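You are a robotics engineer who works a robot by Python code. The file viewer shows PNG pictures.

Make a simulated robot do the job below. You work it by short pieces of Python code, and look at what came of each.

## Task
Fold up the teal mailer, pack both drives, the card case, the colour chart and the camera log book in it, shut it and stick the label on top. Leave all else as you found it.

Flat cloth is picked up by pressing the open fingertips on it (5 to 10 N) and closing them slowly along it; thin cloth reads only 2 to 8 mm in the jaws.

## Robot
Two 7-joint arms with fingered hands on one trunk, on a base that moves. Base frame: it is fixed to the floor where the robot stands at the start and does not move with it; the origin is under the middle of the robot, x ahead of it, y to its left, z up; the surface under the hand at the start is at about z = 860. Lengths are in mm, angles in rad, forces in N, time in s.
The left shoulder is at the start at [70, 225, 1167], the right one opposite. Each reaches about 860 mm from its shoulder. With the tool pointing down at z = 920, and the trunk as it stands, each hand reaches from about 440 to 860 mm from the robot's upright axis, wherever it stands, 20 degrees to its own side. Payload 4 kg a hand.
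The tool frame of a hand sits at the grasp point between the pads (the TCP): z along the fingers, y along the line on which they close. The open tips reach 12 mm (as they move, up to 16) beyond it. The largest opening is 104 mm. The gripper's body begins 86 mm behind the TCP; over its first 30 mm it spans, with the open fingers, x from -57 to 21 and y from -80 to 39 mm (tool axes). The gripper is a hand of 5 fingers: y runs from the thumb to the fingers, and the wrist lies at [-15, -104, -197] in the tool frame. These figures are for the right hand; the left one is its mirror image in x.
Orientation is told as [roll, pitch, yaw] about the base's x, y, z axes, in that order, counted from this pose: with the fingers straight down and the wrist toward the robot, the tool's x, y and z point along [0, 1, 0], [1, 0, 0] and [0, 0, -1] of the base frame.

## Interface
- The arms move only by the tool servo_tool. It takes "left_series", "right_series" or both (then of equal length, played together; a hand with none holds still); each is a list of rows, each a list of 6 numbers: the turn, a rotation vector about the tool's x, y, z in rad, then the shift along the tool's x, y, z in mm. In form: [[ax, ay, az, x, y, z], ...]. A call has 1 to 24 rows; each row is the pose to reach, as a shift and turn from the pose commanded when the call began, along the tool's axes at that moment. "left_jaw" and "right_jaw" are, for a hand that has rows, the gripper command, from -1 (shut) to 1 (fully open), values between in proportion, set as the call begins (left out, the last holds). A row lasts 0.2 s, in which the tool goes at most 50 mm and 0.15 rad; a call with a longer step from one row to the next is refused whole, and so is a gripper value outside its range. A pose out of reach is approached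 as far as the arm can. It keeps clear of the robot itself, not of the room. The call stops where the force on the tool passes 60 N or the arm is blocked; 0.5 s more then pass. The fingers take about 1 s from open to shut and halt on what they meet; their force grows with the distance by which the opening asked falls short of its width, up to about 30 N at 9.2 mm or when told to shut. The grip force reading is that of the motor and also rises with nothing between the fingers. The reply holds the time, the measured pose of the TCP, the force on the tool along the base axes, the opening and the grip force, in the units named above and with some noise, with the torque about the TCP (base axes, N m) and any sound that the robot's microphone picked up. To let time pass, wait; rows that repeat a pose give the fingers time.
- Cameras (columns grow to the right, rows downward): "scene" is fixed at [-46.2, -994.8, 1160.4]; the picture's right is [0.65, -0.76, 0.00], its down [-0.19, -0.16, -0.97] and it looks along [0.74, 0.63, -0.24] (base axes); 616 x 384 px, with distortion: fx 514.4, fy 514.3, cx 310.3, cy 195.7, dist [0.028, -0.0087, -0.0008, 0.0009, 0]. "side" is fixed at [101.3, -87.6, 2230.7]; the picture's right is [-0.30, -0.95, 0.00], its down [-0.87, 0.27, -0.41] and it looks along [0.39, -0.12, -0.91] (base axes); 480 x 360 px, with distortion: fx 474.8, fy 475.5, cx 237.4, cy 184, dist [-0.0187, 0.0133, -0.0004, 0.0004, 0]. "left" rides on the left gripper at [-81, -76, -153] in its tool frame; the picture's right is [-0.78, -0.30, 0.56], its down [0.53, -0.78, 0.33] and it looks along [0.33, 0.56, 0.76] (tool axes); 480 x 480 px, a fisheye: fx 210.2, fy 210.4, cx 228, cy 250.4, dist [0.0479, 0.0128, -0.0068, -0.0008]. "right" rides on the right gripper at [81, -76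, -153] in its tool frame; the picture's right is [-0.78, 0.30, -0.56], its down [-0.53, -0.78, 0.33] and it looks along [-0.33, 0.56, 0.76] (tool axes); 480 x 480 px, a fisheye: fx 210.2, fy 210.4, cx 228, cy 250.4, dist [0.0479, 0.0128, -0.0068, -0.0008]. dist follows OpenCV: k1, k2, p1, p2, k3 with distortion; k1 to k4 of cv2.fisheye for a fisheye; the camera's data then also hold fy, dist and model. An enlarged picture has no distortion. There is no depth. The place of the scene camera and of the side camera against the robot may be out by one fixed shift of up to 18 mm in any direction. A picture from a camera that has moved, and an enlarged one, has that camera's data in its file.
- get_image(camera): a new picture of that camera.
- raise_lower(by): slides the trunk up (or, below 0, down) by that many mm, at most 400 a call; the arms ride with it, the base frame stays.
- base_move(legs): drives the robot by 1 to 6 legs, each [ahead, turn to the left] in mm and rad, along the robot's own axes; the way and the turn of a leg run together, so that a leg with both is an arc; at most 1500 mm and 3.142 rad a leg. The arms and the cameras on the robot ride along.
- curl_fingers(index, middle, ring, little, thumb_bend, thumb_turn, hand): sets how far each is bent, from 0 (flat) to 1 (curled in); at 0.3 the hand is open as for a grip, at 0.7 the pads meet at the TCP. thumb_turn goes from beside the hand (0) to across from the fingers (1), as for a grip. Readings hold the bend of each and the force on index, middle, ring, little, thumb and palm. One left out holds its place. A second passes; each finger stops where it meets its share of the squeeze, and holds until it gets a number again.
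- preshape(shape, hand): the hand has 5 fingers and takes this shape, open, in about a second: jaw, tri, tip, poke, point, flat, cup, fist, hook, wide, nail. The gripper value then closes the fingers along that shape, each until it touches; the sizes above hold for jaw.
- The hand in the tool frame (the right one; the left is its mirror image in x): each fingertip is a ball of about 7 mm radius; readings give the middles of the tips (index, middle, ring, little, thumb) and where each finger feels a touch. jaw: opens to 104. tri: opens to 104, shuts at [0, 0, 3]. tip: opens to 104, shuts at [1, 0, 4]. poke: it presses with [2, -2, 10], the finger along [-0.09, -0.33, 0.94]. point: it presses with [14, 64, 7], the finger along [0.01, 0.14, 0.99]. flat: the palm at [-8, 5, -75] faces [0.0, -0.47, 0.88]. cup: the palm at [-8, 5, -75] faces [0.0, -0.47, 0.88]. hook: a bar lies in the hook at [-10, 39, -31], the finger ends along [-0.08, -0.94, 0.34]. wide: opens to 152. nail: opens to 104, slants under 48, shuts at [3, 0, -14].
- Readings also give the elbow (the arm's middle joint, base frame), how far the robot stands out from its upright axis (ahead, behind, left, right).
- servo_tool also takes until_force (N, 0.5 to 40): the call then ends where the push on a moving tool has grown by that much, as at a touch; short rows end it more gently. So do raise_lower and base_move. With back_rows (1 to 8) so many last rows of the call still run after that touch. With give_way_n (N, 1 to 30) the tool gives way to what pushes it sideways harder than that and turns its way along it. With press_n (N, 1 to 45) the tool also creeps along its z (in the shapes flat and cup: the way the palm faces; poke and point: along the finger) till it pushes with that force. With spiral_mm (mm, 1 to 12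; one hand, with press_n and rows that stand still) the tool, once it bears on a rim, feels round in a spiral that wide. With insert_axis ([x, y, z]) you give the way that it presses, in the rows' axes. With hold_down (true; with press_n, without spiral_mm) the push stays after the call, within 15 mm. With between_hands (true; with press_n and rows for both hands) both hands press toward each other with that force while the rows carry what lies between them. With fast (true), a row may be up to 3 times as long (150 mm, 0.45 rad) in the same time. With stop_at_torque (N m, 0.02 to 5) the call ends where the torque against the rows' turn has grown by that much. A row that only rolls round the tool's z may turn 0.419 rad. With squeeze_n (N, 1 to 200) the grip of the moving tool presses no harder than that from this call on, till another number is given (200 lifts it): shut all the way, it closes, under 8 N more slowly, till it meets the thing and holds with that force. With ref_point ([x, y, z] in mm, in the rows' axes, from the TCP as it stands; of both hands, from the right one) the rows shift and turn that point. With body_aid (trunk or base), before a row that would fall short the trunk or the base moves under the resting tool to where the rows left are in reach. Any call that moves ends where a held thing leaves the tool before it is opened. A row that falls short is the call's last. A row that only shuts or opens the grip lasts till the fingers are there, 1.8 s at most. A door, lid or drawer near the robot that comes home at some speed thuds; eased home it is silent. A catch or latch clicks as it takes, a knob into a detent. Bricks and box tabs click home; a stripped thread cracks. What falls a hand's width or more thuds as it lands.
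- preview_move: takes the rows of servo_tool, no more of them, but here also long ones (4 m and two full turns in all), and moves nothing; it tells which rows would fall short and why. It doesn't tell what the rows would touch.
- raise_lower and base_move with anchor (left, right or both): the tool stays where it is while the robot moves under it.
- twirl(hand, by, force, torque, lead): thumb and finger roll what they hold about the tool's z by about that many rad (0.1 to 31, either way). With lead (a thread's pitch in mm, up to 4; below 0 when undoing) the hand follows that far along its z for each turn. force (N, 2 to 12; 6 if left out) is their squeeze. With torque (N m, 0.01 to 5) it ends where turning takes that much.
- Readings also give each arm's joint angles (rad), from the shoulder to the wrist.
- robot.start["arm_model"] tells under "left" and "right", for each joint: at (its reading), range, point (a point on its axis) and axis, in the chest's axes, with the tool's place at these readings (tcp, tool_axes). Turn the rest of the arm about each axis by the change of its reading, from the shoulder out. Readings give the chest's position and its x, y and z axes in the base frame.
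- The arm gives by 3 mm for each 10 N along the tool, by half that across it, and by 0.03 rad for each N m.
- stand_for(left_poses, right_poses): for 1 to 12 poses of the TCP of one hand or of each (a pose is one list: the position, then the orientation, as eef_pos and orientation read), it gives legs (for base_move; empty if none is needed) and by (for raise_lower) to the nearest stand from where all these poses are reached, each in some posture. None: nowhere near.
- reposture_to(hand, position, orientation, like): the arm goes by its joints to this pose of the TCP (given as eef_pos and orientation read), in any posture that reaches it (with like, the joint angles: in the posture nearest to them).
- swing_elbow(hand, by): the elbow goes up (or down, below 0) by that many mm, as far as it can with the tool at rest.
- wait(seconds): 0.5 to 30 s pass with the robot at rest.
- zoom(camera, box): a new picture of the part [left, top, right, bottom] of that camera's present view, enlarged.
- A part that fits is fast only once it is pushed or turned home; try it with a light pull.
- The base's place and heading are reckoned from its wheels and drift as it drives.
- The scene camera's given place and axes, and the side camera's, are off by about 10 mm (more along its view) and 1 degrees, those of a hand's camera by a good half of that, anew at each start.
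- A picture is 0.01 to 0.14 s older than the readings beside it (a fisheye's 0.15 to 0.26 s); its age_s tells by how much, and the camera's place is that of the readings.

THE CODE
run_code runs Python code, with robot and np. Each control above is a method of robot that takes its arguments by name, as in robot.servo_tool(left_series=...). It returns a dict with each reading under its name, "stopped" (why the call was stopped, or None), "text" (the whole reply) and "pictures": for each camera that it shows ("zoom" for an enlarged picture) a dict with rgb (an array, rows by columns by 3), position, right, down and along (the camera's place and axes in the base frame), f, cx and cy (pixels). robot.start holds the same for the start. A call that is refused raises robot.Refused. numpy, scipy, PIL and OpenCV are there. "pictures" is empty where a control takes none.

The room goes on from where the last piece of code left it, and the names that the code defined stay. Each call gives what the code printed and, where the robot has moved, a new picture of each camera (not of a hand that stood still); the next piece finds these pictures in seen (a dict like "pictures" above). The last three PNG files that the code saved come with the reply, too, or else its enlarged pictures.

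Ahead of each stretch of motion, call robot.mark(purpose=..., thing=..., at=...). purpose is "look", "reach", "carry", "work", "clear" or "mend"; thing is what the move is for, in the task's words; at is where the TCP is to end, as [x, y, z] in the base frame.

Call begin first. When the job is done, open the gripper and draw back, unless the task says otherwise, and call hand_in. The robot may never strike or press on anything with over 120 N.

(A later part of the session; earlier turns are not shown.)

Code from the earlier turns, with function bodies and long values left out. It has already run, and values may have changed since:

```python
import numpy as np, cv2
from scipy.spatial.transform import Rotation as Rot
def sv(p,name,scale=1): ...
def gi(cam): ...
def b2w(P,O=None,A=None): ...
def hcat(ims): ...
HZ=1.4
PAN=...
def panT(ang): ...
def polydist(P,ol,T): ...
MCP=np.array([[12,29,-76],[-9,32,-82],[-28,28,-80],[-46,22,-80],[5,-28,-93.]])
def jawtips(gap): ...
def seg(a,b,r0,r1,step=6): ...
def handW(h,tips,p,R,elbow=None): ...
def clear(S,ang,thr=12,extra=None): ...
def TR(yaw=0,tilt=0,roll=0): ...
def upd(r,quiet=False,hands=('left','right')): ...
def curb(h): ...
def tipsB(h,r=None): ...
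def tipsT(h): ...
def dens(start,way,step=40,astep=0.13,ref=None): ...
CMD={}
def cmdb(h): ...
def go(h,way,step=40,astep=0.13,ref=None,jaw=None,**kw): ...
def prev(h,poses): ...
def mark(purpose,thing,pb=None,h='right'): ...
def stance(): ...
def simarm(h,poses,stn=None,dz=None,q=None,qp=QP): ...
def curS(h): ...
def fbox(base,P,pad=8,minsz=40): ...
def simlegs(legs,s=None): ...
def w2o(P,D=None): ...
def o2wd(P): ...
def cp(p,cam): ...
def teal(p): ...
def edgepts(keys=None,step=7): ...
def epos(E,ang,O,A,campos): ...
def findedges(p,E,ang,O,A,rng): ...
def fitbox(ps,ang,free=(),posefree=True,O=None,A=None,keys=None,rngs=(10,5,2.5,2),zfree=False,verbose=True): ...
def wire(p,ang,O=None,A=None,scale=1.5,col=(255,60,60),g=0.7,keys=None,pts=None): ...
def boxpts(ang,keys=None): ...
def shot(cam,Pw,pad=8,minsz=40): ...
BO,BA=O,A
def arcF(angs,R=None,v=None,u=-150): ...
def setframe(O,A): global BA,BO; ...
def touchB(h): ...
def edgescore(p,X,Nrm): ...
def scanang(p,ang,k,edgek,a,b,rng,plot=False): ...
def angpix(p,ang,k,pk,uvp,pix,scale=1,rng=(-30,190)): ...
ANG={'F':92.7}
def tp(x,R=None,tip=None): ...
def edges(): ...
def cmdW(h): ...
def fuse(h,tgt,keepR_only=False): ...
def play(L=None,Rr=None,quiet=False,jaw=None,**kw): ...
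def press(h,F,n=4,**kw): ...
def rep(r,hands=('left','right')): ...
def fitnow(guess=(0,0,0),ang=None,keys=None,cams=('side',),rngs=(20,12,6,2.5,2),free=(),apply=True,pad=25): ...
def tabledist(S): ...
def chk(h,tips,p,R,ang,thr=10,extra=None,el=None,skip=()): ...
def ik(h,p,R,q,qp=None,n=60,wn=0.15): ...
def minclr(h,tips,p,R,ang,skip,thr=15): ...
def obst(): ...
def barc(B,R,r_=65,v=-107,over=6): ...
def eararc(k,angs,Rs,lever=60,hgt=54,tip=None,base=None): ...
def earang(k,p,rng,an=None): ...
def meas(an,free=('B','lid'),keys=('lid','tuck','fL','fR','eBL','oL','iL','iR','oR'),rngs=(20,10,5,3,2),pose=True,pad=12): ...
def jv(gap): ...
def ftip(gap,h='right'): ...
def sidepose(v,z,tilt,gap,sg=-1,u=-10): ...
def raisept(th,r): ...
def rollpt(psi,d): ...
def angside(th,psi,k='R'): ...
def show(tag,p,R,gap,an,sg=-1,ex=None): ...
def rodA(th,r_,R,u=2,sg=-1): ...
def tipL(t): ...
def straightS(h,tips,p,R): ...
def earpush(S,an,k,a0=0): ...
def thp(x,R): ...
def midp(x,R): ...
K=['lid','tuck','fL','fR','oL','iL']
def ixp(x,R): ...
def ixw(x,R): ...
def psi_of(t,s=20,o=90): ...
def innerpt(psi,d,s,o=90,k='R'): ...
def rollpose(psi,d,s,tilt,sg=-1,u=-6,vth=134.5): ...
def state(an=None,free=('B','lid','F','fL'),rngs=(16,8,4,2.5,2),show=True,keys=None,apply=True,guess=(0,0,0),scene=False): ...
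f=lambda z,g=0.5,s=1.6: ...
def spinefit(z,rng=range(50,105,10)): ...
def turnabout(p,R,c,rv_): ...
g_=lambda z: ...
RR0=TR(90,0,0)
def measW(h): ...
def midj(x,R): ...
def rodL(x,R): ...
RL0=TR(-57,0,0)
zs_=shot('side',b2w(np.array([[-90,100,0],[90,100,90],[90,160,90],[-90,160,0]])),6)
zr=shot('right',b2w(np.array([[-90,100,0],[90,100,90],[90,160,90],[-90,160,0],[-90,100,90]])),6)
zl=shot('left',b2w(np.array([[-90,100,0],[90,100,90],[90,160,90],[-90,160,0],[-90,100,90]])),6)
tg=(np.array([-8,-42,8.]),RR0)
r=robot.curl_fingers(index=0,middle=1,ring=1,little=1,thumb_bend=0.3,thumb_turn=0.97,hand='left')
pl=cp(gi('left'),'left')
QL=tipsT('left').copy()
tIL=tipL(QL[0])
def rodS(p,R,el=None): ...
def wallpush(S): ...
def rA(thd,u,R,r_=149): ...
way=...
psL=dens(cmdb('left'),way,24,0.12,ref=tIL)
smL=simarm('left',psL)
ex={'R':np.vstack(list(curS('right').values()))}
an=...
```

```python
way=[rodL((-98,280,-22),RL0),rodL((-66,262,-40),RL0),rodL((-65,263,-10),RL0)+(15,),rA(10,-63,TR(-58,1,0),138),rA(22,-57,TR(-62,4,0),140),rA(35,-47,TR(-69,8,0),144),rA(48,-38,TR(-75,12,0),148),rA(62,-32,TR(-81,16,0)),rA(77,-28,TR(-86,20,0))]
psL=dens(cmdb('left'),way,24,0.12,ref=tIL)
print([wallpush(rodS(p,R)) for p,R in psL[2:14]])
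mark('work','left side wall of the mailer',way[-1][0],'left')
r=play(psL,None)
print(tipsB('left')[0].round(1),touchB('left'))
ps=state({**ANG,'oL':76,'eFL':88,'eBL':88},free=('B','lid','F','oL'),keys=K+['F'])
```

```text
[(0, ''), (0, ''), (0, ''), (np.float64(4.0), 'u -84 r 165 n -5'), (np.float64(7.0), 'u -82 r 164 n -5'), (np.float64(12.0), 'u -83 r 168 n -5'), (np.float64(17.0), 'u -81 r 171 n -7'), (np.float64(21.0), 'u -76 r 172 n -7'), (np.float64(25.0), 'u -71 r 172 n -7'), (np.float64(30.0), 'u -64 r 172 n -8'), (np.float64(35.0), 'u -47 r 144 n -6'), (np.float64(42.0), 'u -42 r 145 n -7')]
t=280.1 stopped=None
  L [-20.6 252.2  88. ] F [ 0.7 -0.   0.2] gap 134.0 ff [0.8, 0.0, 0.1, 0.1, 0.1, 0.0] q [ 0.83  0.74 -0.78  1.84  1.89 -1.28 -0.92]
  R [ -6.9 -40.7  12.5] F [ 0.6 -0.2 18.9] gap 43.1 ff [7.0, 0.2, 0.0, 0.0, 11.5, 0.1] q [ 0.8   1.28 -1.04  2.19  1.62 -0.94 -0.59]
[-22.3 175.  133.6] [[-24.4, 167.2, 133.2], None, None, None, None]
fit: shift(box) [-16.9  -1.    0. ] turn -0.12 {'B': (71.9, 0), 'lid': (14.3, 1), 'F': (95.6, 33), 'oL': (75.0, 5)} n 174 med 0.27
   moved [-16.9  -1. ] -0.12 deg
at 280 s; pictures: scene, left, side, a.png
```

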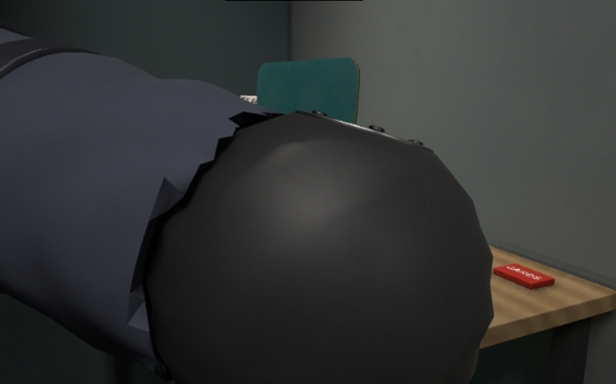

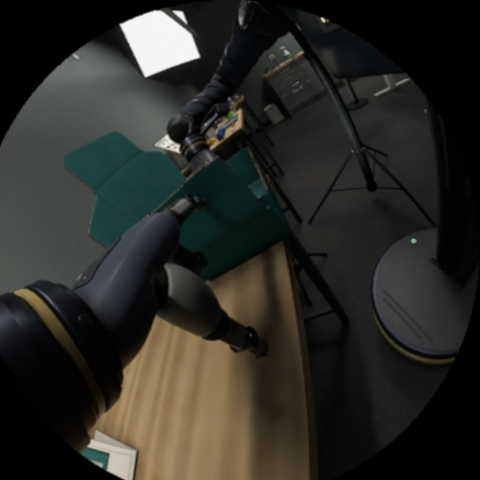

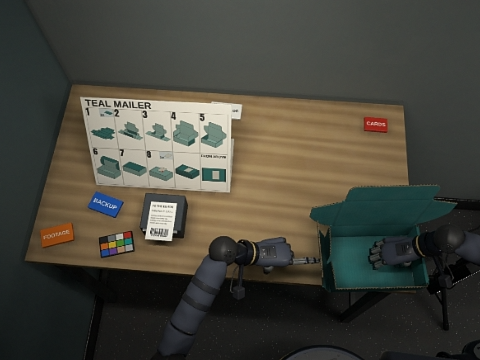

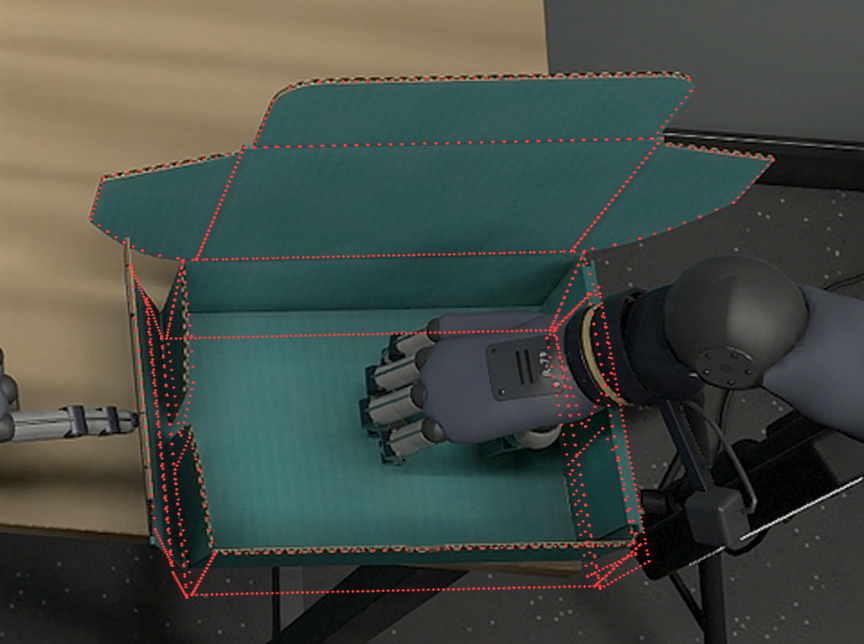

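```python
setframe(b2w([16.9,1.0,0]),BA+np.radians(0.12)); ANG.update(B=84.6,lid=1.8,F=88.5,oL=73)
ps=state(free=('oL','F'),keys=K+['F','oR'],rngs=(6,4,2.5,2),apply=False)
print(tipsB('left')[0].round(1),touchB('left'),BO,np.degrees(BA))
zr=shot('right',b2w(np.array([[-90,100,0],[90,100,90],[90,160,160],[-90,160,0],[-90,160,160]])),6)
zs_=shot('side',b2w(np.array([[-90,100,0],[90,100,90],[90,180,160],[-90,180,160],[-90,160,0]])),6)
sv(hcat([f(zs_,.55),f(zr,.5,1.4)]),'b.png')
```

```text
fit: shift(box) [ 0.2 -0.1  0. ] turn -0.11 {'oL': (75.4, 12), 'F': (83.9, 33)} n 184 med 0.25
   moved [ 0.2 -0.1] -0.11 deg
[-22.3 175.  133.6] [[-24.4, 167.2, 133.2], None, None, None, None] [ 334.4 -541.2  859.7] -15.86466721691513
at 280 s; pictures: a.png, b.png
```

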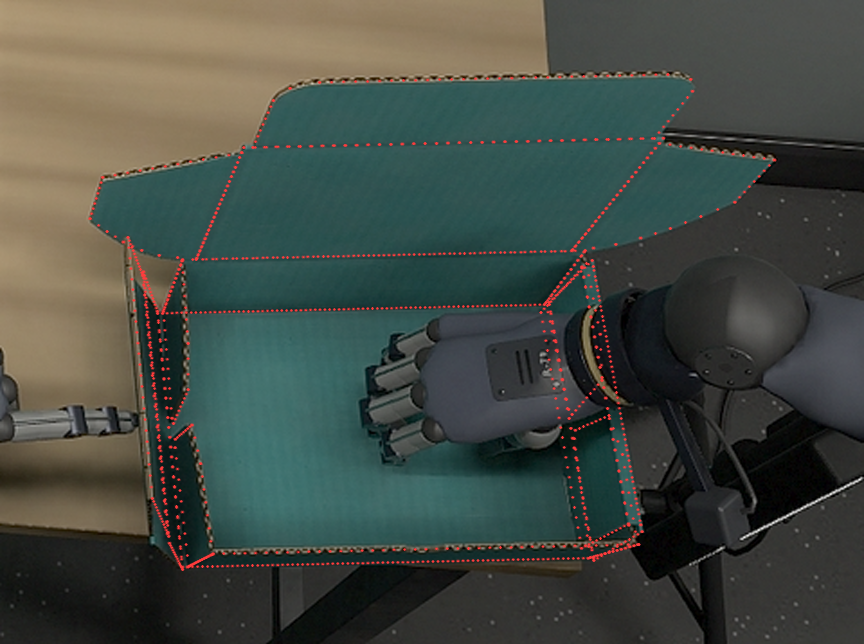

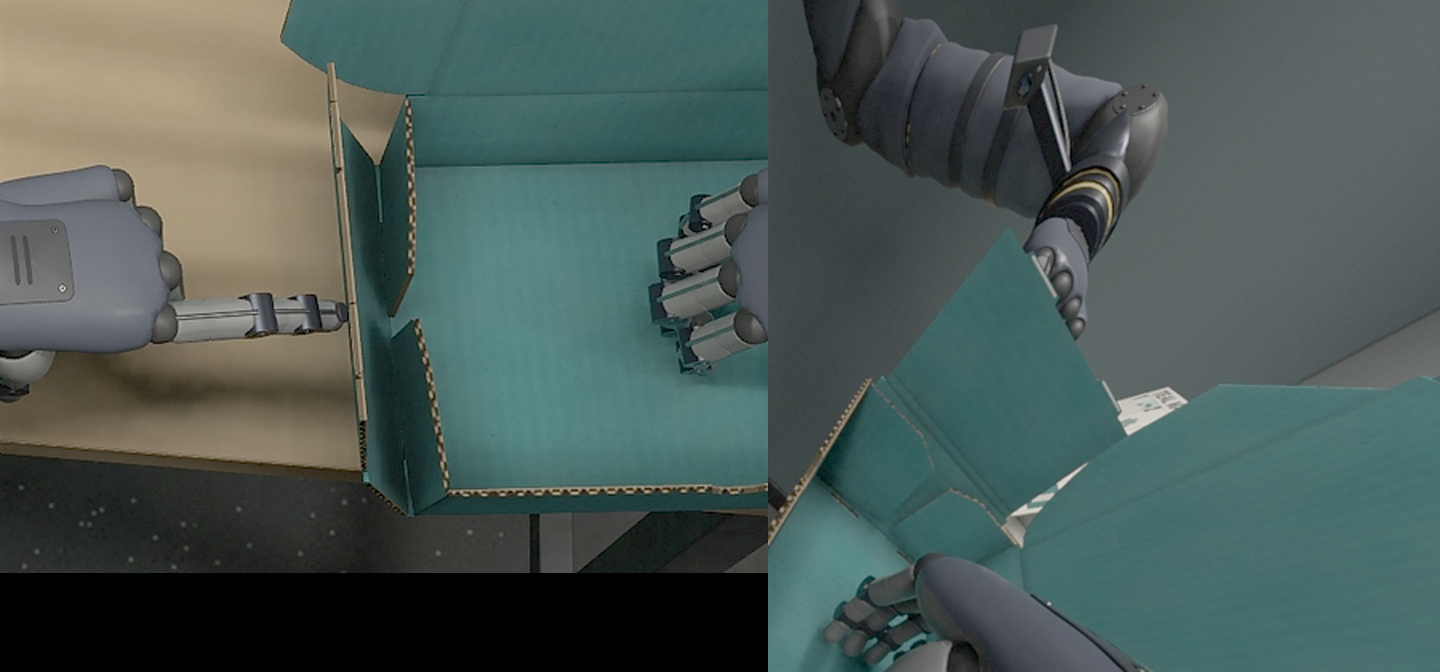

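```python
ANG.update(F=84,oL=75,eFL=88,eBL=88); CMD.pop('left',None)
U0=-8
way=[sidepose(*raisept(80,146),25,66,1,U0)+(10,)]+[sidepose(*rollpt(psi,56),25,66,1,U0) for psi in (5,20,35,50,65,80,92)]+[sidepose(*rollpt(105,56),21,66,1,U0)]
psL=dens(cmdb('left'),way,18,0.1); smL=simarm('left',psL); ex={'R':np.vstack(list(curS('right').values()))}
print(len(psL),max(e for q,e,el in smL))
for (p,R),psi in zip(way[1:],(5,20,35,50,65,80,92,105)):
    t=jawtips(66)*[-1,1,1]@R.T+p
    print(psi,t[1].round(),t[4].round(),chk('left',jawtips(66),p,R,{**ANG,**angside(90,psi,'L')},8,ex)[:5])
print(prev('left',psL)[:60])
mark('work','left side wall of the mailer',way[-1][0],'left')
r=play(psL,None,jaw={'left':70/76-1})
print(tipsB('left').round(1).tolist(),touchB('left'),r['left_shape'])
zr=shot('right',b2w(np.array([[-90,30,0],[90,30,90],[90,140,120],[-90,140,0],[-90,140,120]])),6)
zl=shot('left',b2w(np.array([[-95,140,60],[-95,60,60],[-40,140,100],[-40,60,100],[-95,140,100]])),10)
sv(hcat([f(zl,.5),f(zr,.5)]),'b.png')
```

```text
16 0.0013411561499486035
5 [  3. 130. 148.] [ -8. 204. 115.] [(0.1, 'middle_tip', 'iL'), (0.4, 'index_tip', 'iL'), (1.2, 'ring_tip', 'iL'), (3.5, 'middle', 'iL'), (4.5, 'index', 'iL')]
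20 [  3. 114. 147.] [ -8. 188. 114.] [(0.1, 'middle_tip', 'iL'), (0.5, 'index_tip', 'iL'), (2.2, 'ring_tip', 'iL'), (6.5, 'middle', 'iL'), (7.8, 'index', 'iL')]
35 [  3.  99. 142.] [ -8. 173. 109.] [(0.1, 'middle_tip', 'iL'), (0.6, 'index_tip', 'iL'), (3.1, 'ring_tip', 'iL')]
50 [  3.  86. 133.] [ -8. 160. 101.] [(0.1, 'middle_tip', 'iL'), (0.7, 'index_tip', 'iL'), (3.7, 'ring_tip', 'iL')]
65 [  3.  76. 122.] [ -8. 150.  89.] [(0.1, 'middle_tip', 'iL'), (0.7, 'index_tip', 'iL'), (4.1, 'ring_tip', 'iL')]
80 [  3.  68. 108.] [ -8. 142.  75.] [(0.1, 'middle_tip', 'iL'), (0.7, 'index_tip', 'iL'), (4.2, 'ring_tip', 'iL'), (7.5, 'thumb_tip', 'oL')]
92 [ 3. 65. 96.] [ -8. 139.  63.] [(0.1, 'middle_tip', 'iL'), (0.7, 'index_tip', 'iL'), (4.1, 'ring_tip', 'iL'), (4.4, 'thumb_tip', 'oL'), (5.1, 'thumb_tip', 'eFL')]
105 [ 3. 65. 82.] [ -8. 141.  55.] [(0.1, 'middle_tip', 'iL'), (0.6, 'index_tip', 'iL'), (3.9, 'ring_tip', 'iL'), (6.0, 'thumb_tip', 'oL'), (6.5, 'thumb_tip', 'eFL')]
every row is in reach
left fingertips at the last pose, as n
t=283.9 stopped=None
  L [ -8.9 102.5  71.4] F [0.  0.  2.5] gap 71.4 ff [0.7, 1.2, 0.1, 0.1, 0.0, 0.0] q [ 0.92  0.42 -1.    1.78  1.68 -1.13 -0.75]
  R [ -6.9 -41.1  12.6] F [ 0.7 -1.5 19.9] gap 42.0 ff [7.1, 0.0, 0.0, 0.0, 12.6, 0.1] q [ 0.8   1.28 -1.04  2.19  1.62 -0.94 -0.59]
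[[-14.7, 62.2, 82.3], [1.9, 60.6, 83.4], [19.5, 61.2, 85.9], [33.0, 68.0, 98.2], [-8.6, 141.2, 53.2]] [[-14.9, 62.1, 76.4], [2.1, 57.6, 75.3], None, None, None] wide
at 284 s; pictures: scene, left, side, b.png
```

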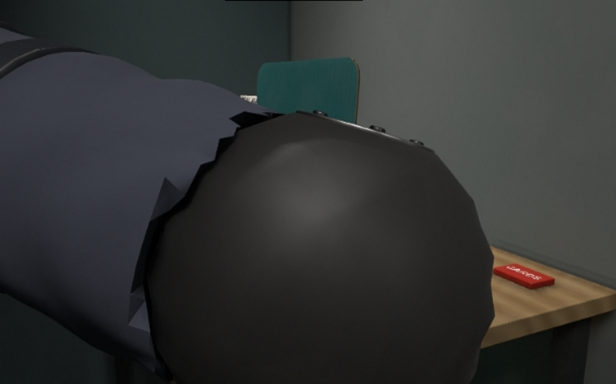

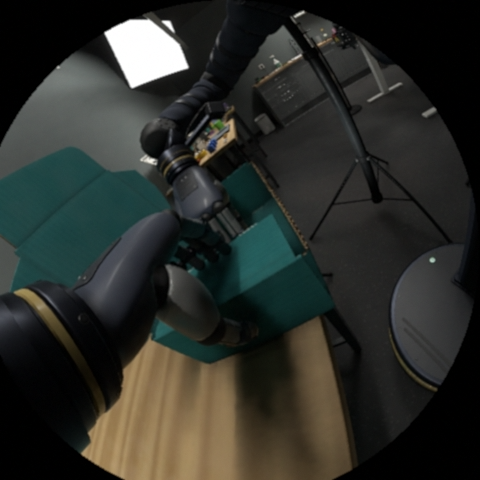

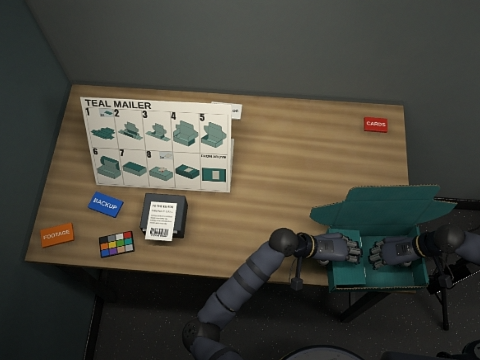

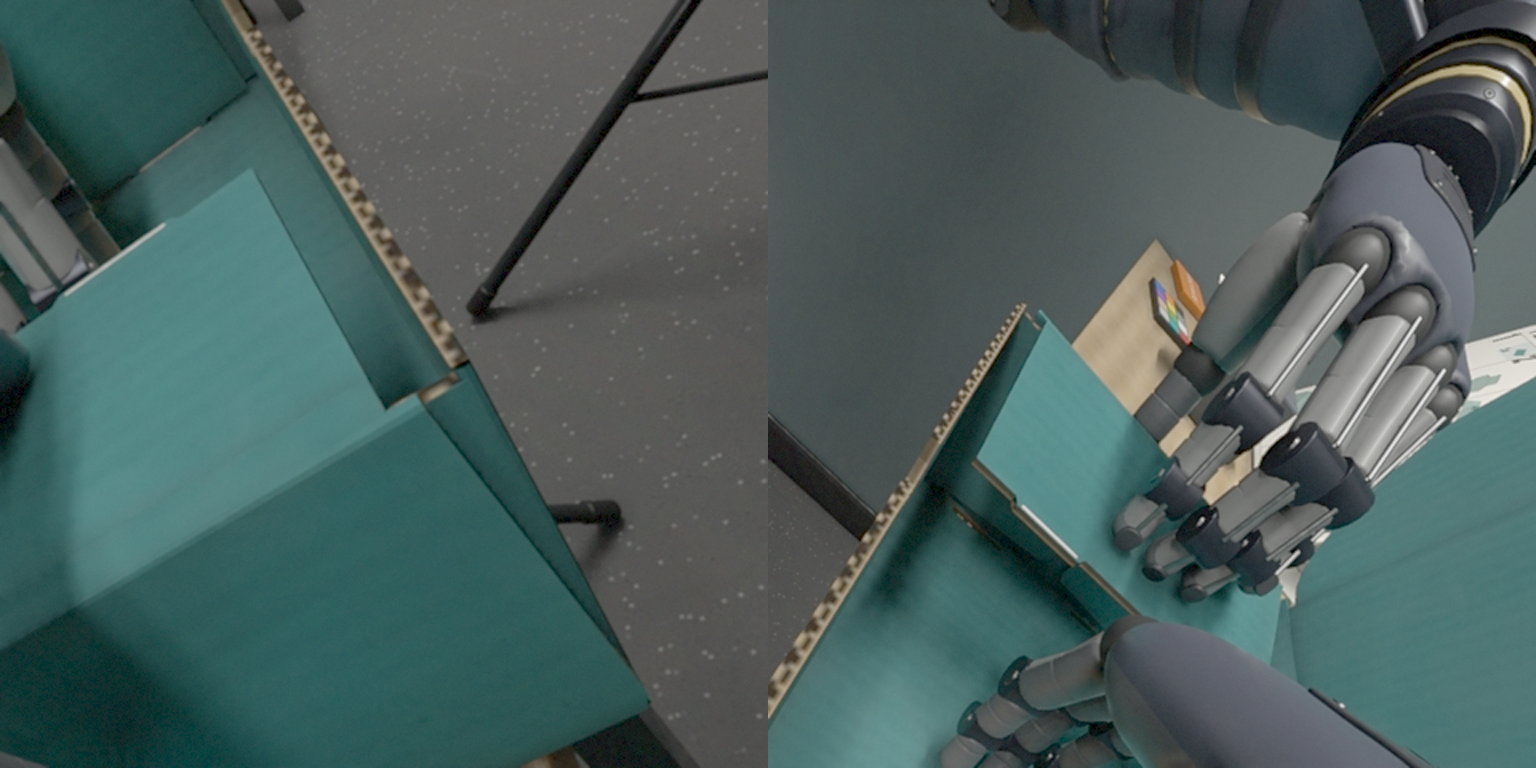

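```python
ex={'R':np.vstack(list(curS('right').values()))}
st=[(128,56,85,14),(152,58,85,9),(170,62,85,6)]
for s in st:
    (p,R),g=rollpose(*s,sg=1,u=U0); t=jawtips(g)*[-1,1,1]@R.T+p
    print(s,g,p.round(1),t[1].round(1),t[4].round(1),chk('left',jawtips(g),p,R,{**ANG,'oL':90,'sL':s[2],'iL':s[0]-s[2]},6,ex)[:6])
mark('work','left side wall of the mailer',rollpose(*st[-1],sg=1,u=U0)[0][0],'left')
for s in st:
    tg,g=rollpose(*s,sg=1,u=U0)
    r=go('left',[tg],step=9,jaw=(g+1)/76-1)
    print(tipsB('left').round(1).tolist())
    if r['stopped'] or np.linalg.norm(r['left_wrist_force'])>9: break
zr=shot('right',b2w(np.array([[-70,95,0],[70,95,0],[70,130,90],[-70,130,90]])),6)
zl=shot('left',b2w(np.array([[-95,140,60],[-95,90,60],[-40,140,100],[-40,90,100],[-95,140,100]])),10)
sv(hcat([f(zl,.5),f(zr,.5)]),'b.png')
```

```text
(128, 56, 85, 14) 51.0 [ -8.  102.7  53.2] [ 3.  70.2 57.2] [ -8.  134.6  42.6] [(-0.3, 'thumb_tip', 'oL'), (0.0, 'middle_tip', 'iL'), (0.2, 'thumb_tip', 'eFL'), (0.3, 'index_tip', 'iL'), (3.3, 'ring_tip', 'iL'), (3.9, 'thumb', 'oL')]
(152, 58, 85, 9) 35.0 [ -8.  109.7  37.9] [ 3.  84.9 37.7] [ -8.  134.5  31.2] [(-0.4, 'thumb_tip', 'oL'), (0.0, 'middle_tip', 'iL'), (0.1, 'index_tip', 'iL'), (0.1, 'thumb_tip', 'eFL'), (2.2, 'ring_tip', 'iL'), (3.7, 'thumb', 'oL')]
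(170, 62, 85, 6) 19.0 [ -8.  117.3  27.7] [  3.  100.5  25.4] [ -8.  134.4  23. ] [(-0.5, 'thumb_tip', 'oL'), (0.0, 'index_tip', 'iL'), (-0.0, 'middle_tip', 'iL'), (0.1, 'thumb_tip', 'eFL'), (1.3, 'ring_tip', 'iL'), (3.3, 'little_tip', 'iL')]
t=285.1 stopped=None
  L [ -8.  101.6  53.1] F [-0.3  0.6  3.3] gap 62.8 ff [1.1, 0.7, 0.4, 0.1, 3.0, 0.1] q [ 0.96  0.39 -1.07  1.77  1.59 -1.17 -0.69]
  R [ -6.8 -40.6  12.8] F [ 0.2 -0.8 18.5] gap 41.1 ff [7.4, 0.1, 0.0, 0.1, 12.5, 0.1] q [ 0.8   1.28 -1.04  2.19  1.62 -0.94 -0.59]
[[-14.0, 60.4, 59.2], [3.0, 61.1, 60.8], [20.1, 64.6, 62.5], [34.0, 69.6, 72.5], [-7.7, 134.0, 41.3]]
t=286.3 stopped=None
  L [ -7.3 108.4  36.8] F [-0.7 -0.4  1.2] gap 49.5 ff [1.3, 0.9, 0.0, 0.0, 2.3, 0.0] q [ 0.98  0.39 -1.11  1.76  1.53 -1.2  -0.66]
  R [ -6.7 -40.9  12.3] F [ 1.4  0.4 18.3] gap 43.3 ff [5.7, 1.0, 0.0, 0.1, 11.9, 0.1] q [ 0.8   1.28 -1.04  2.19  1.62 -0.94 -0.59]
[[-13.0, 73.9, 37.8], [3.3, 74.8, 38.3], [20.3, 73.9, 41.7], [35.2, 78.7, 54.0], [-6.7, 134.0, 30.6]]
t=287.4 stopped=None
  L [ -7.5 118.2  29.3] F [0.9 4.9 4.5] gap 32.9 ff [3.1, 1.0, 0.1, 0.0, 8.5, 0.0] q [ 1.    0.39 -1.13  1.76  1.51 -1.23 -0.65]
  R [ -7.  -40.3  12.7] F [-0.1 -2.4 19.6] gap 39.1 ff [6.3, 1.4, 0.1, 0.1, 12.4, 0.0] q [ 0.8   1.29 -1.04  2.19  1.62 -0.94 -0.59]
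[[-14.1, 96.2, 28.3], [2.9, 95.0, 29.4], [20.9, 88.1, 32.5], [36.2, 94.1, 43.9], [-7.5, 132.6, 27.6]]
at 287 s; pictures: scene, left, side, b.png
```

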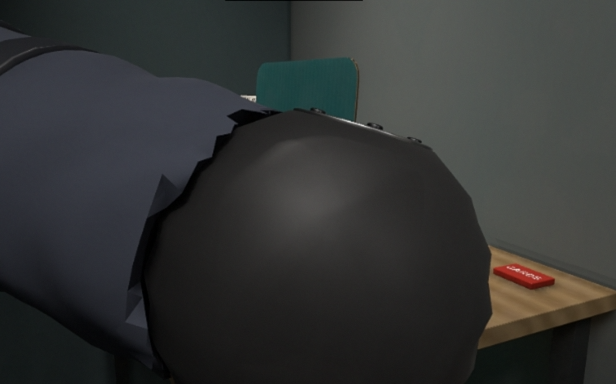

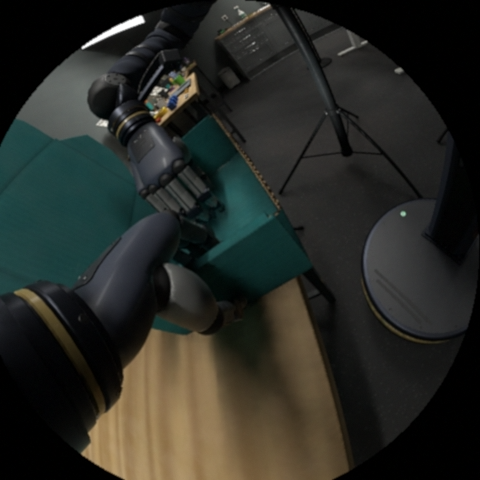

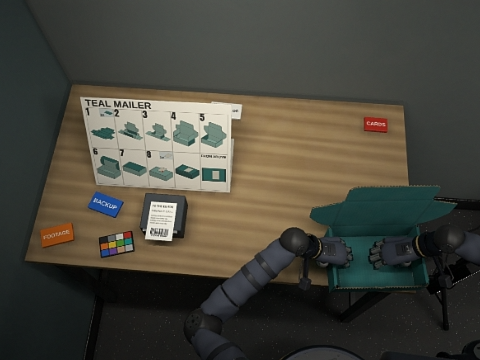

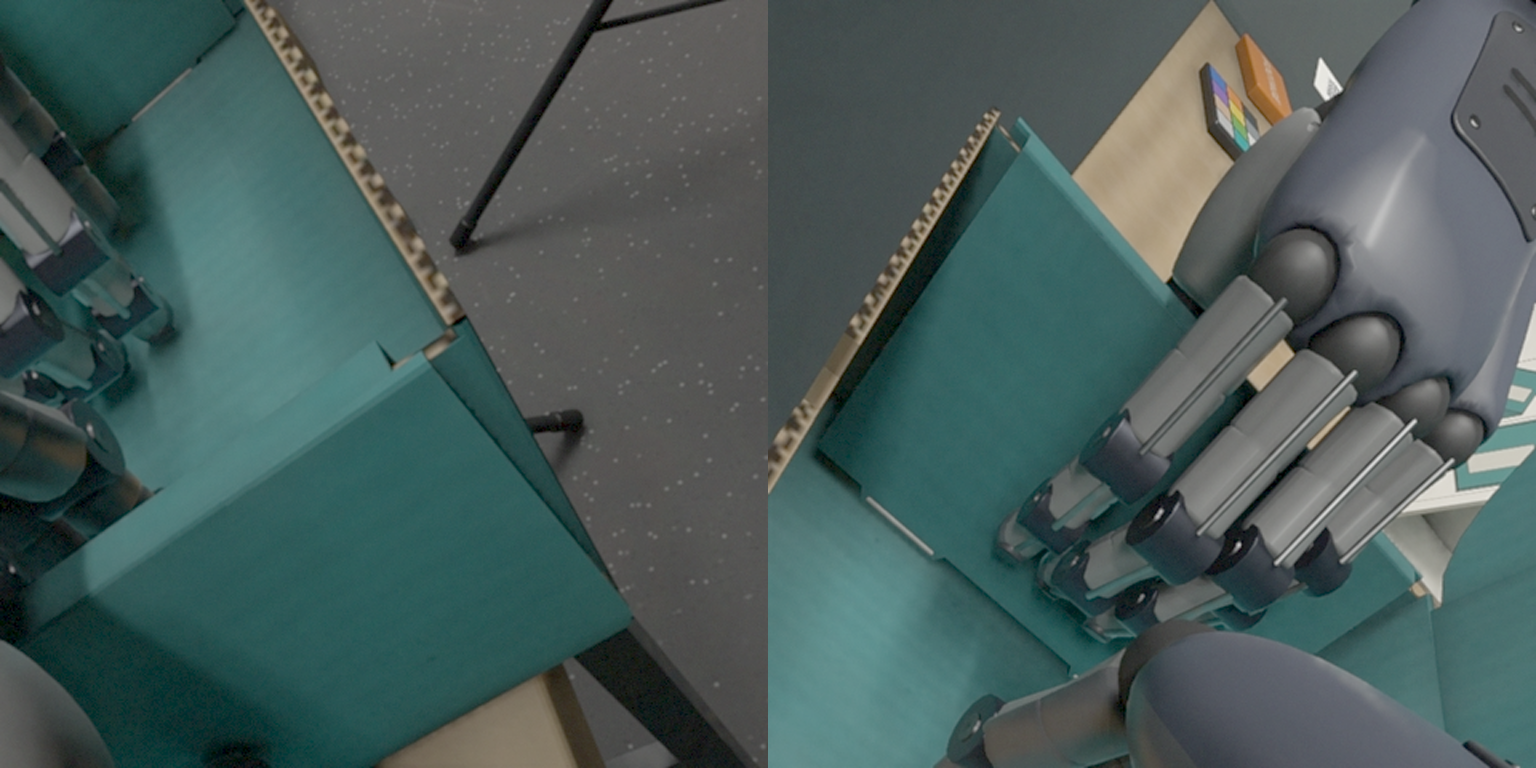

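```python
CMD.pop('left',None)
tg=(np.array([-7.5,121.5,26.]),TR(-90,6,0))
ps=dens(cmdb('left'),[tg],2); ps+=[ps[-1]]*3
r=play(ps,None,jaw={'left':-1},squeeze_n=12)
print(tipsB('left').round(1).tolist(),touchB('left'))
zr=shot('right',b2w(np.array([[-70,105,0],[-10,105,0],[-10,125,30],[-70,125,30]])),6)
zl=shot('left',b2w(np.array([[-95,140,60],[-95,90,60],[-40,140,100],[-40,90,100],[-95,140,100]])),10)
sv(hcat([f(zl,.5),f(zr,.5)]),'b.png')
```

```text
t=289.1 stopped=None
  L [ -7.  121.4  29.8] F [ 1.  -0.   6.6] gap 27.3 ff [5.5, 3.8, 1.0, 0.2, 9.3, 0.0] q [ 0.99  0.4  -1.12  1.77  1.52 -1.22 -0.65]
  R [ -7.6 -41.1  15.9] F [ 1.  -2.  19.4] gap 41.9 ff [3.9, 2.4, 0.0, 0.1, 13.2, 0.0] q [ 0.8   1.28 -1.04  2.19  1.62 -0.95 -0.59]
[[-13.3, 99.4, 29.1], [4.5, 99.6, 29.1], [21.0, 99.3, 32.5], [35.9, 102.2, 44.1], [-7.3, 133.9, 26.7]] [[-13.2, 104.6, 27.2], [3.5, 104.0, 27.6], [20.8, 103.8, 30.4], None, [-7.4, 129.0, 26.9]]
at 289 s; pictures: scene, left, side, b.png
```

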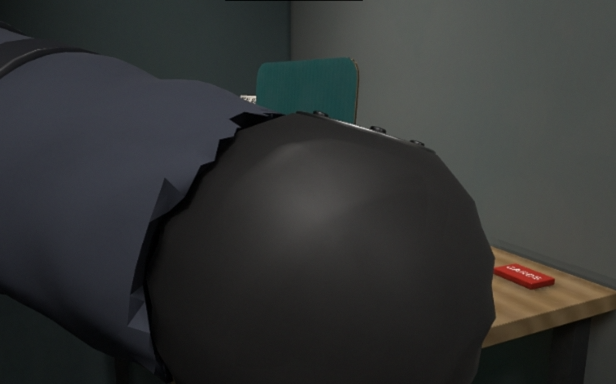

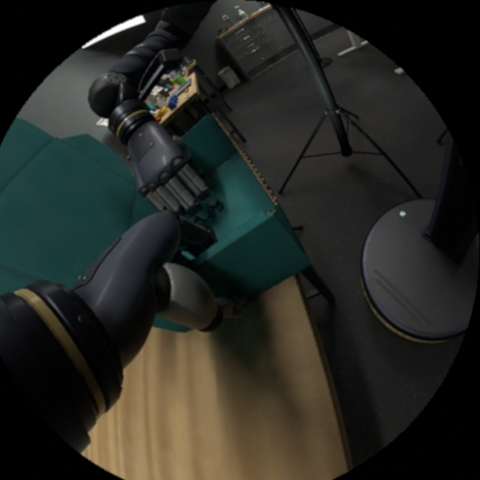

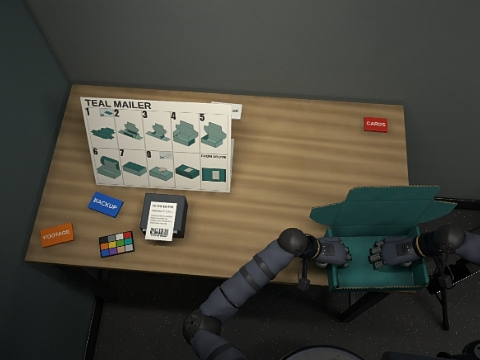

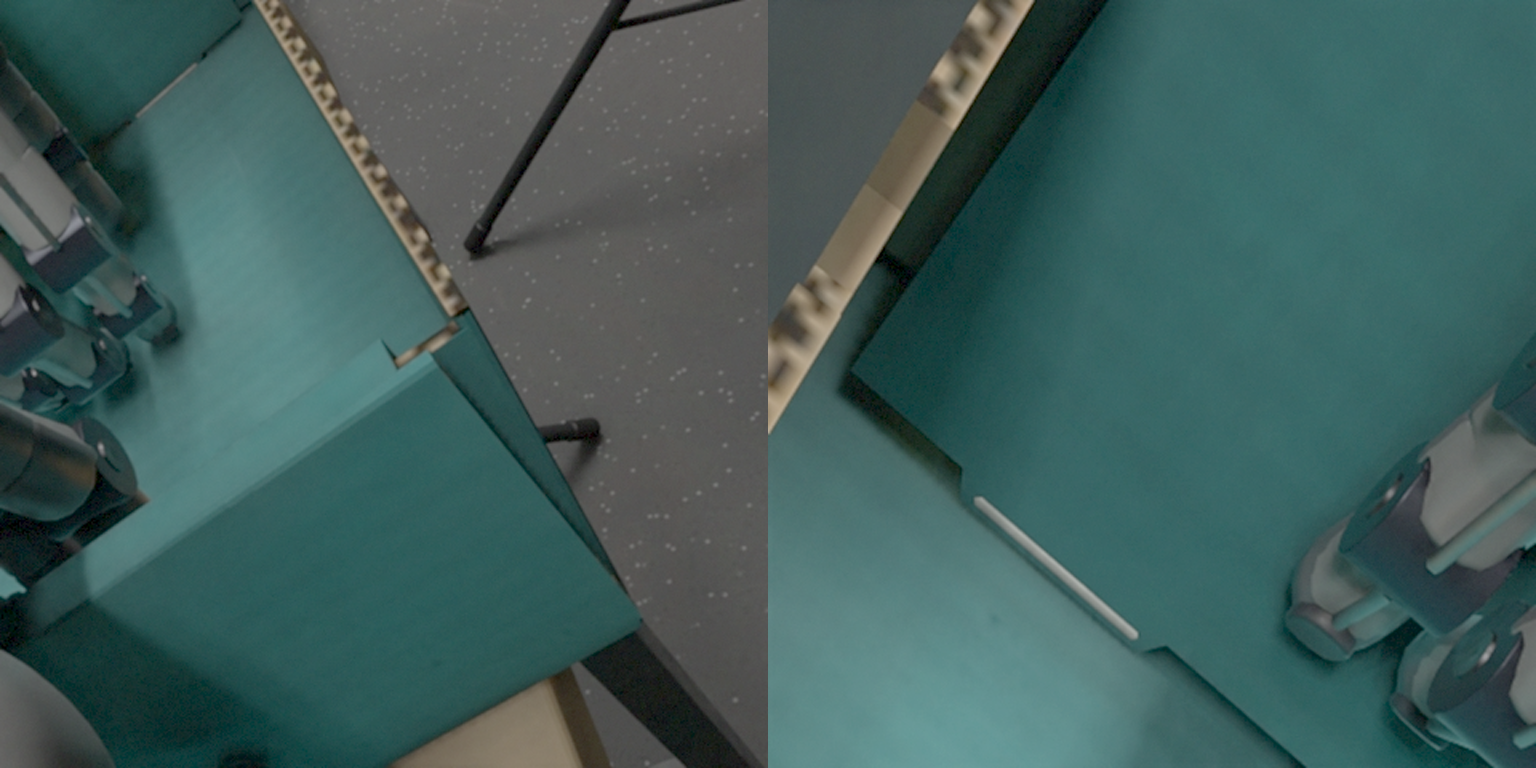

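```python
CMD.pop('left',None)
p,R=curb('left'); tg=(p+[0,0,1.0],R)
ps=dens(cmdb('left'),[tg],2.5); ps+=[ps[-1]]*3
r=play(ps,None,jaw={'left':-1},squeeze_n=200)
print(tipsB('left').round(1).tolist(),touchB('left'),r['left_finger_force'])
zr=shot('right',b2w(np.array([[-70,105,0],[-10,105,0],[-10,125,30],[-70,125,30]])),6)
zl=shot('left',b2w(np.array([[-95,140,60],[-95,90,60],[-40,140,100],[-40,90,100],[-95,140,100]])),10)
sv(hcat([f(zl,.5),f(zr,.5)]),'b.png')
```

```text
t=290.6 stopped=None
  L [ -7.9 126.   28.8] F [ 0.5  7.6 -0.3] gap 13.9 ff [9.1, 5.1, 1.0, 0.3, 23.1, 0.0] q [ 0.99  0.41 -1.12  1.77  1.52 -1.23 -0.65]
  R [ -6.5 -41.   15.5] F [ 0.3 -3.4 19.9] gap 42.5 ff [4.8, 0.7, 0.1, 0.0, 14.2, 0.0] q [ 0.8   1.28 -1.04  2.19  1.62 -0.95 -0.59]
[[-13.5, 113.7, 28.2], [3.6, 113.9, 28.9], [19.0, 112.3, 30.6], [34.5, 112.3, 41.7], [-7.5, 132.6, 27.3]] [[-14.0, 119.1, 28.1], [3.2, 117.7, 27.5], [19.0, 118.4, 30.4], [33.8, 118.4, 42.0], [-9.0, 127.6, 28.0]] 30.1
at 291 s; pictures: scene, left, side, b.png
```

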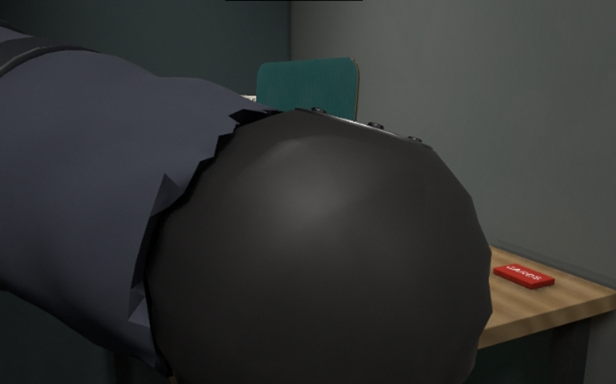

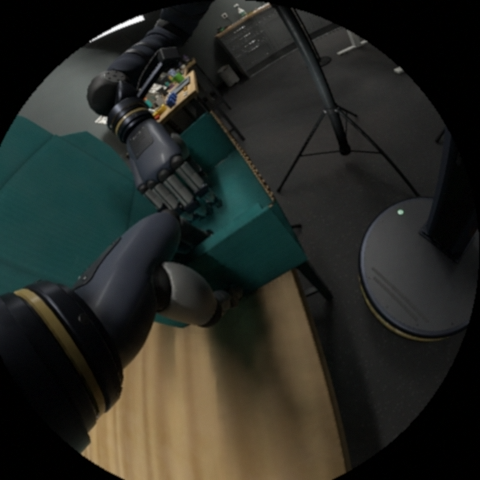

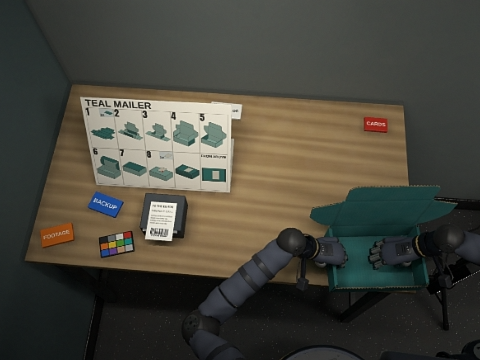

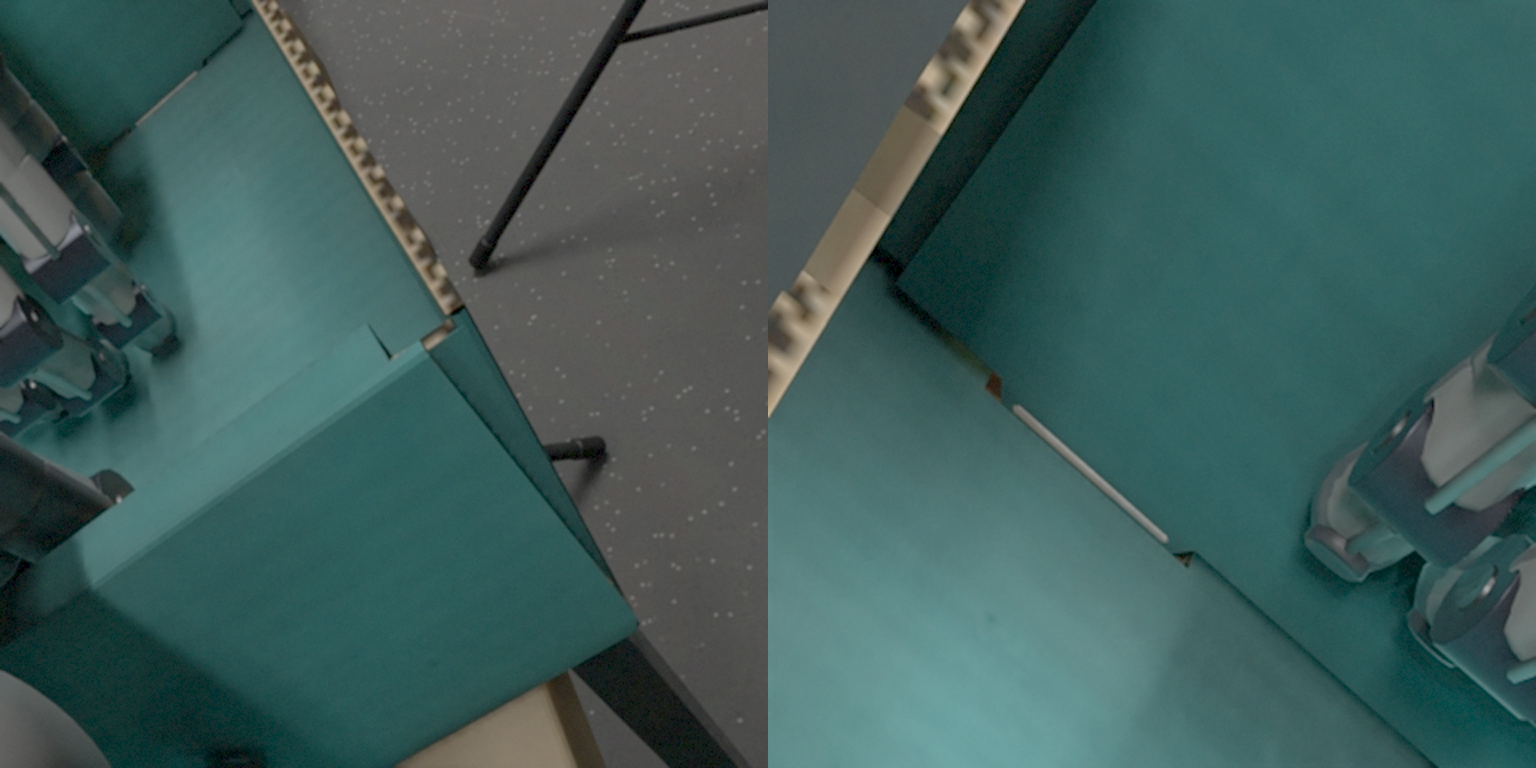

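```python
CMD.pop('left',None)
Rp=Rot.from_rotvec(np.radians([0,9,0])).as_matrix()@TR(-90,11,0)
way=[(np.array([-12,123,23.]),Rp,3),(np.array([-12,122,12.]),Rp,2.5)]
r=go('left',way,astep=0.05,jaw=-1,squeeze_n=4,until_force=14)
print(tipsB('left').round(1).tolist(),touchB('left'),r['left_finger_force'])
zr=shot('right',b2w(np.array([[-70,105,0],[-10,105,0],[-10,125,30],[-70,125,30]])),6)
zl=shot('left',b2w(np.array([[-95,140,60],[-95,90,60],[-40,140,100],[-40,90,100],[-95,140,100]])),10)
sv(hcat([f(zl,.5),f(zr,.5)]),'b.png')
```

```text
t=292.9 stopped=None
  L [-11.8 121.9  18.7] F [0.9 2.6 8.3] gap 16.7 ff [0.1, 0.0, 0.1, 5.8, 6.5, 0.5] q [ 0.94  0.38 -1.09  1.65  1.66 -1.26 -0.73]
  R [ -6.8 -41.1  15.3] F [ 0.8 -0.5 19.5] gap 44.1 ff [8.9, 0.4, 0.0, 0.0, 9.2, 0.1] q [ 0.8   1.28 -1.04  2.19  1.62 -0.94 -0.58]
  > heard: click, click, click, click, click, click
[[-17.3, 106.9, 19.5], [-1.6, 106.7, 17.3], [15.1, 108.8, 17.1], [32.6, 109.6, 26.6], [-12.8, 134.9, 13.1]] [None, None, None, [47.6, 120.8, 84.5], [-12.3, 128.9, 13.6]] 3.7
at 293 s; pictures: scene, left, side, b.png
```

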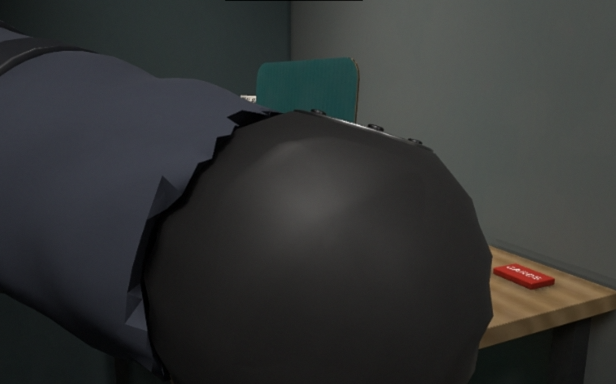

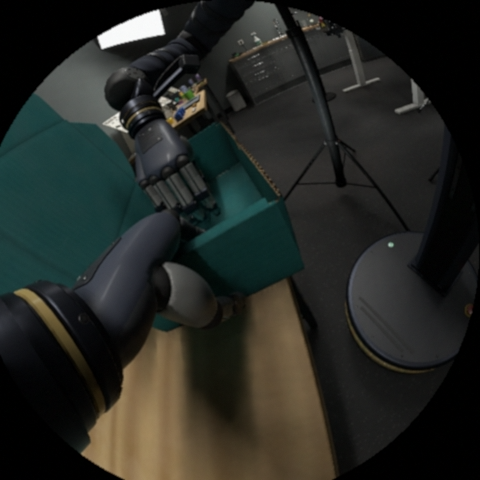

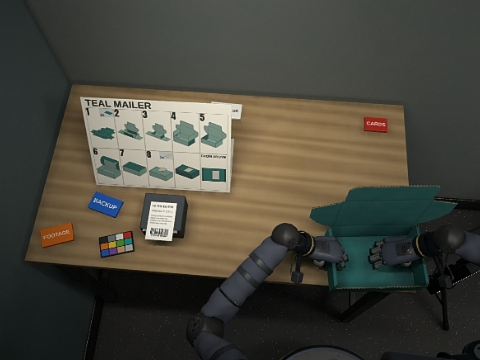

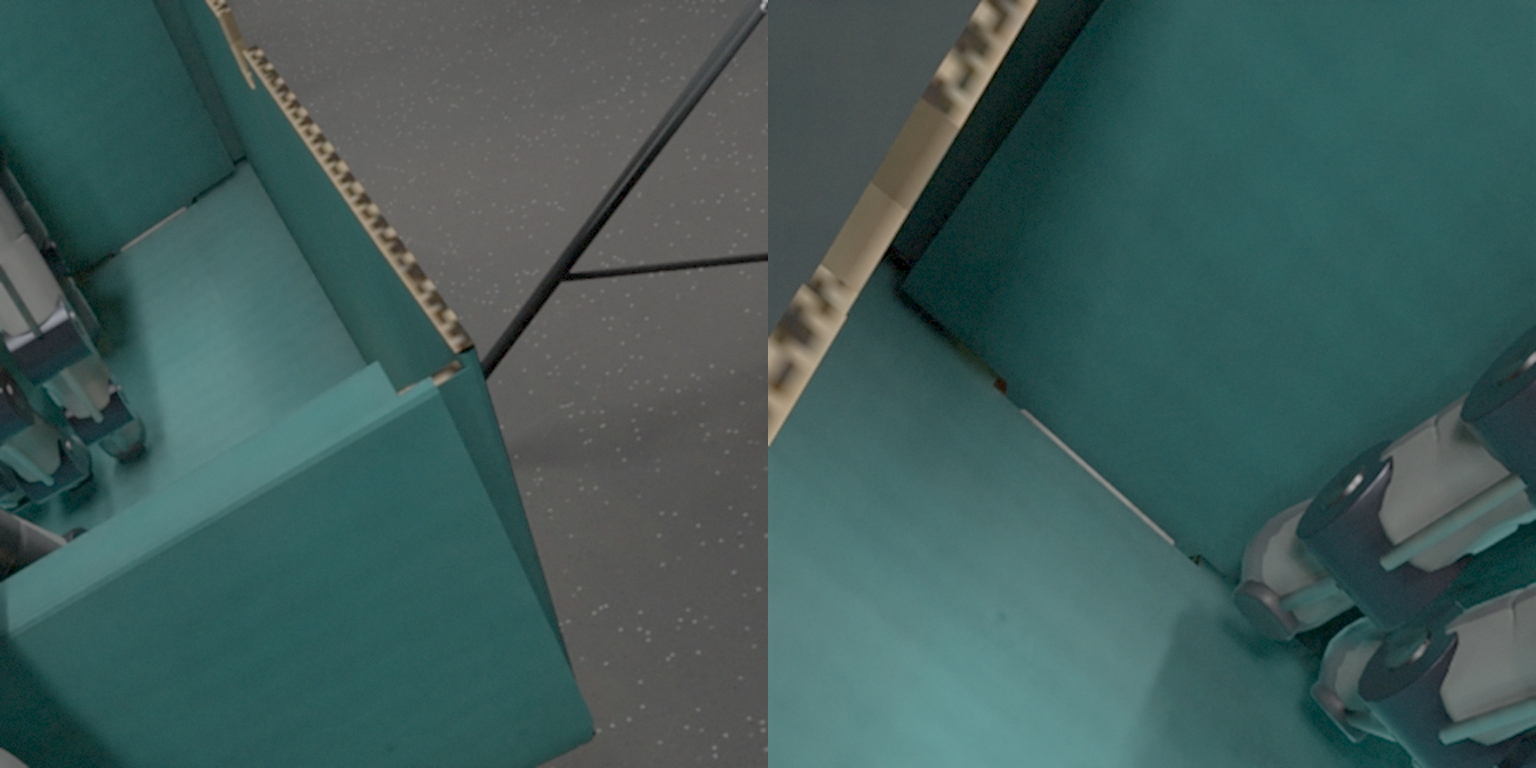

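```python
CMD.pop('left',None)
r=press('left',26,n=4)
print(tipsB('left').round(1).tolist(),touchB('left'),r['left_finger_force'])
zr=shot('right',b2w(np.array([[-70,110,0],[-20,110,0],[-20,125,10],[-70,125,10]])),4,20)
zl=shot('left',b2w(np.array([[-70,-110,0],[-20,-110,0],[-20,-125,10],[-70,-125,10]])),4,20)
z3=shot('side',b2w(np.array([[-70,-122,0],[-20,-122,0],[-70,-114,80],[-20,-114,80]])),4,30)
sv(hcat([f(zl,.5,1.3),f(zr,.5,1.3),f(z3,.5,1.3)]),'b.png')
```

```text
t=294.1 stopped=None
  L [-11.4 119.5  14.7] F [ 2.1  5.  19. ] gap 16.7 ff [0.0, 0.0, 0.0, 6.4, 12.6, 10.9] q [ 0.93  0.38 -1.09  1.66  1.64 -1.24 -0.74]
  R [ -6.4 -38.8  14.7] F [ 1.  -0.5 19.1] gap 41.9 ff [8.6, 0.3, 0.0, 0.0, 9.9, 0.0] q [ 0.79  1.28 -1.04  2.19  1.62 -0.94 -0.59]
[[-18.2, 103.3, 14.1], [-1.1, 104.4, 13.5], [14.9, 107.8, 13.6], [32.9, 107.5, 23.6], [-12.5, 133.2, 8.3]] [None, None, None, [46.4, 118.6, 84.3], [-11.3, 130.0, 5.4]] 3.9
at 294 s; pictures: scene, left, side, b.png
```

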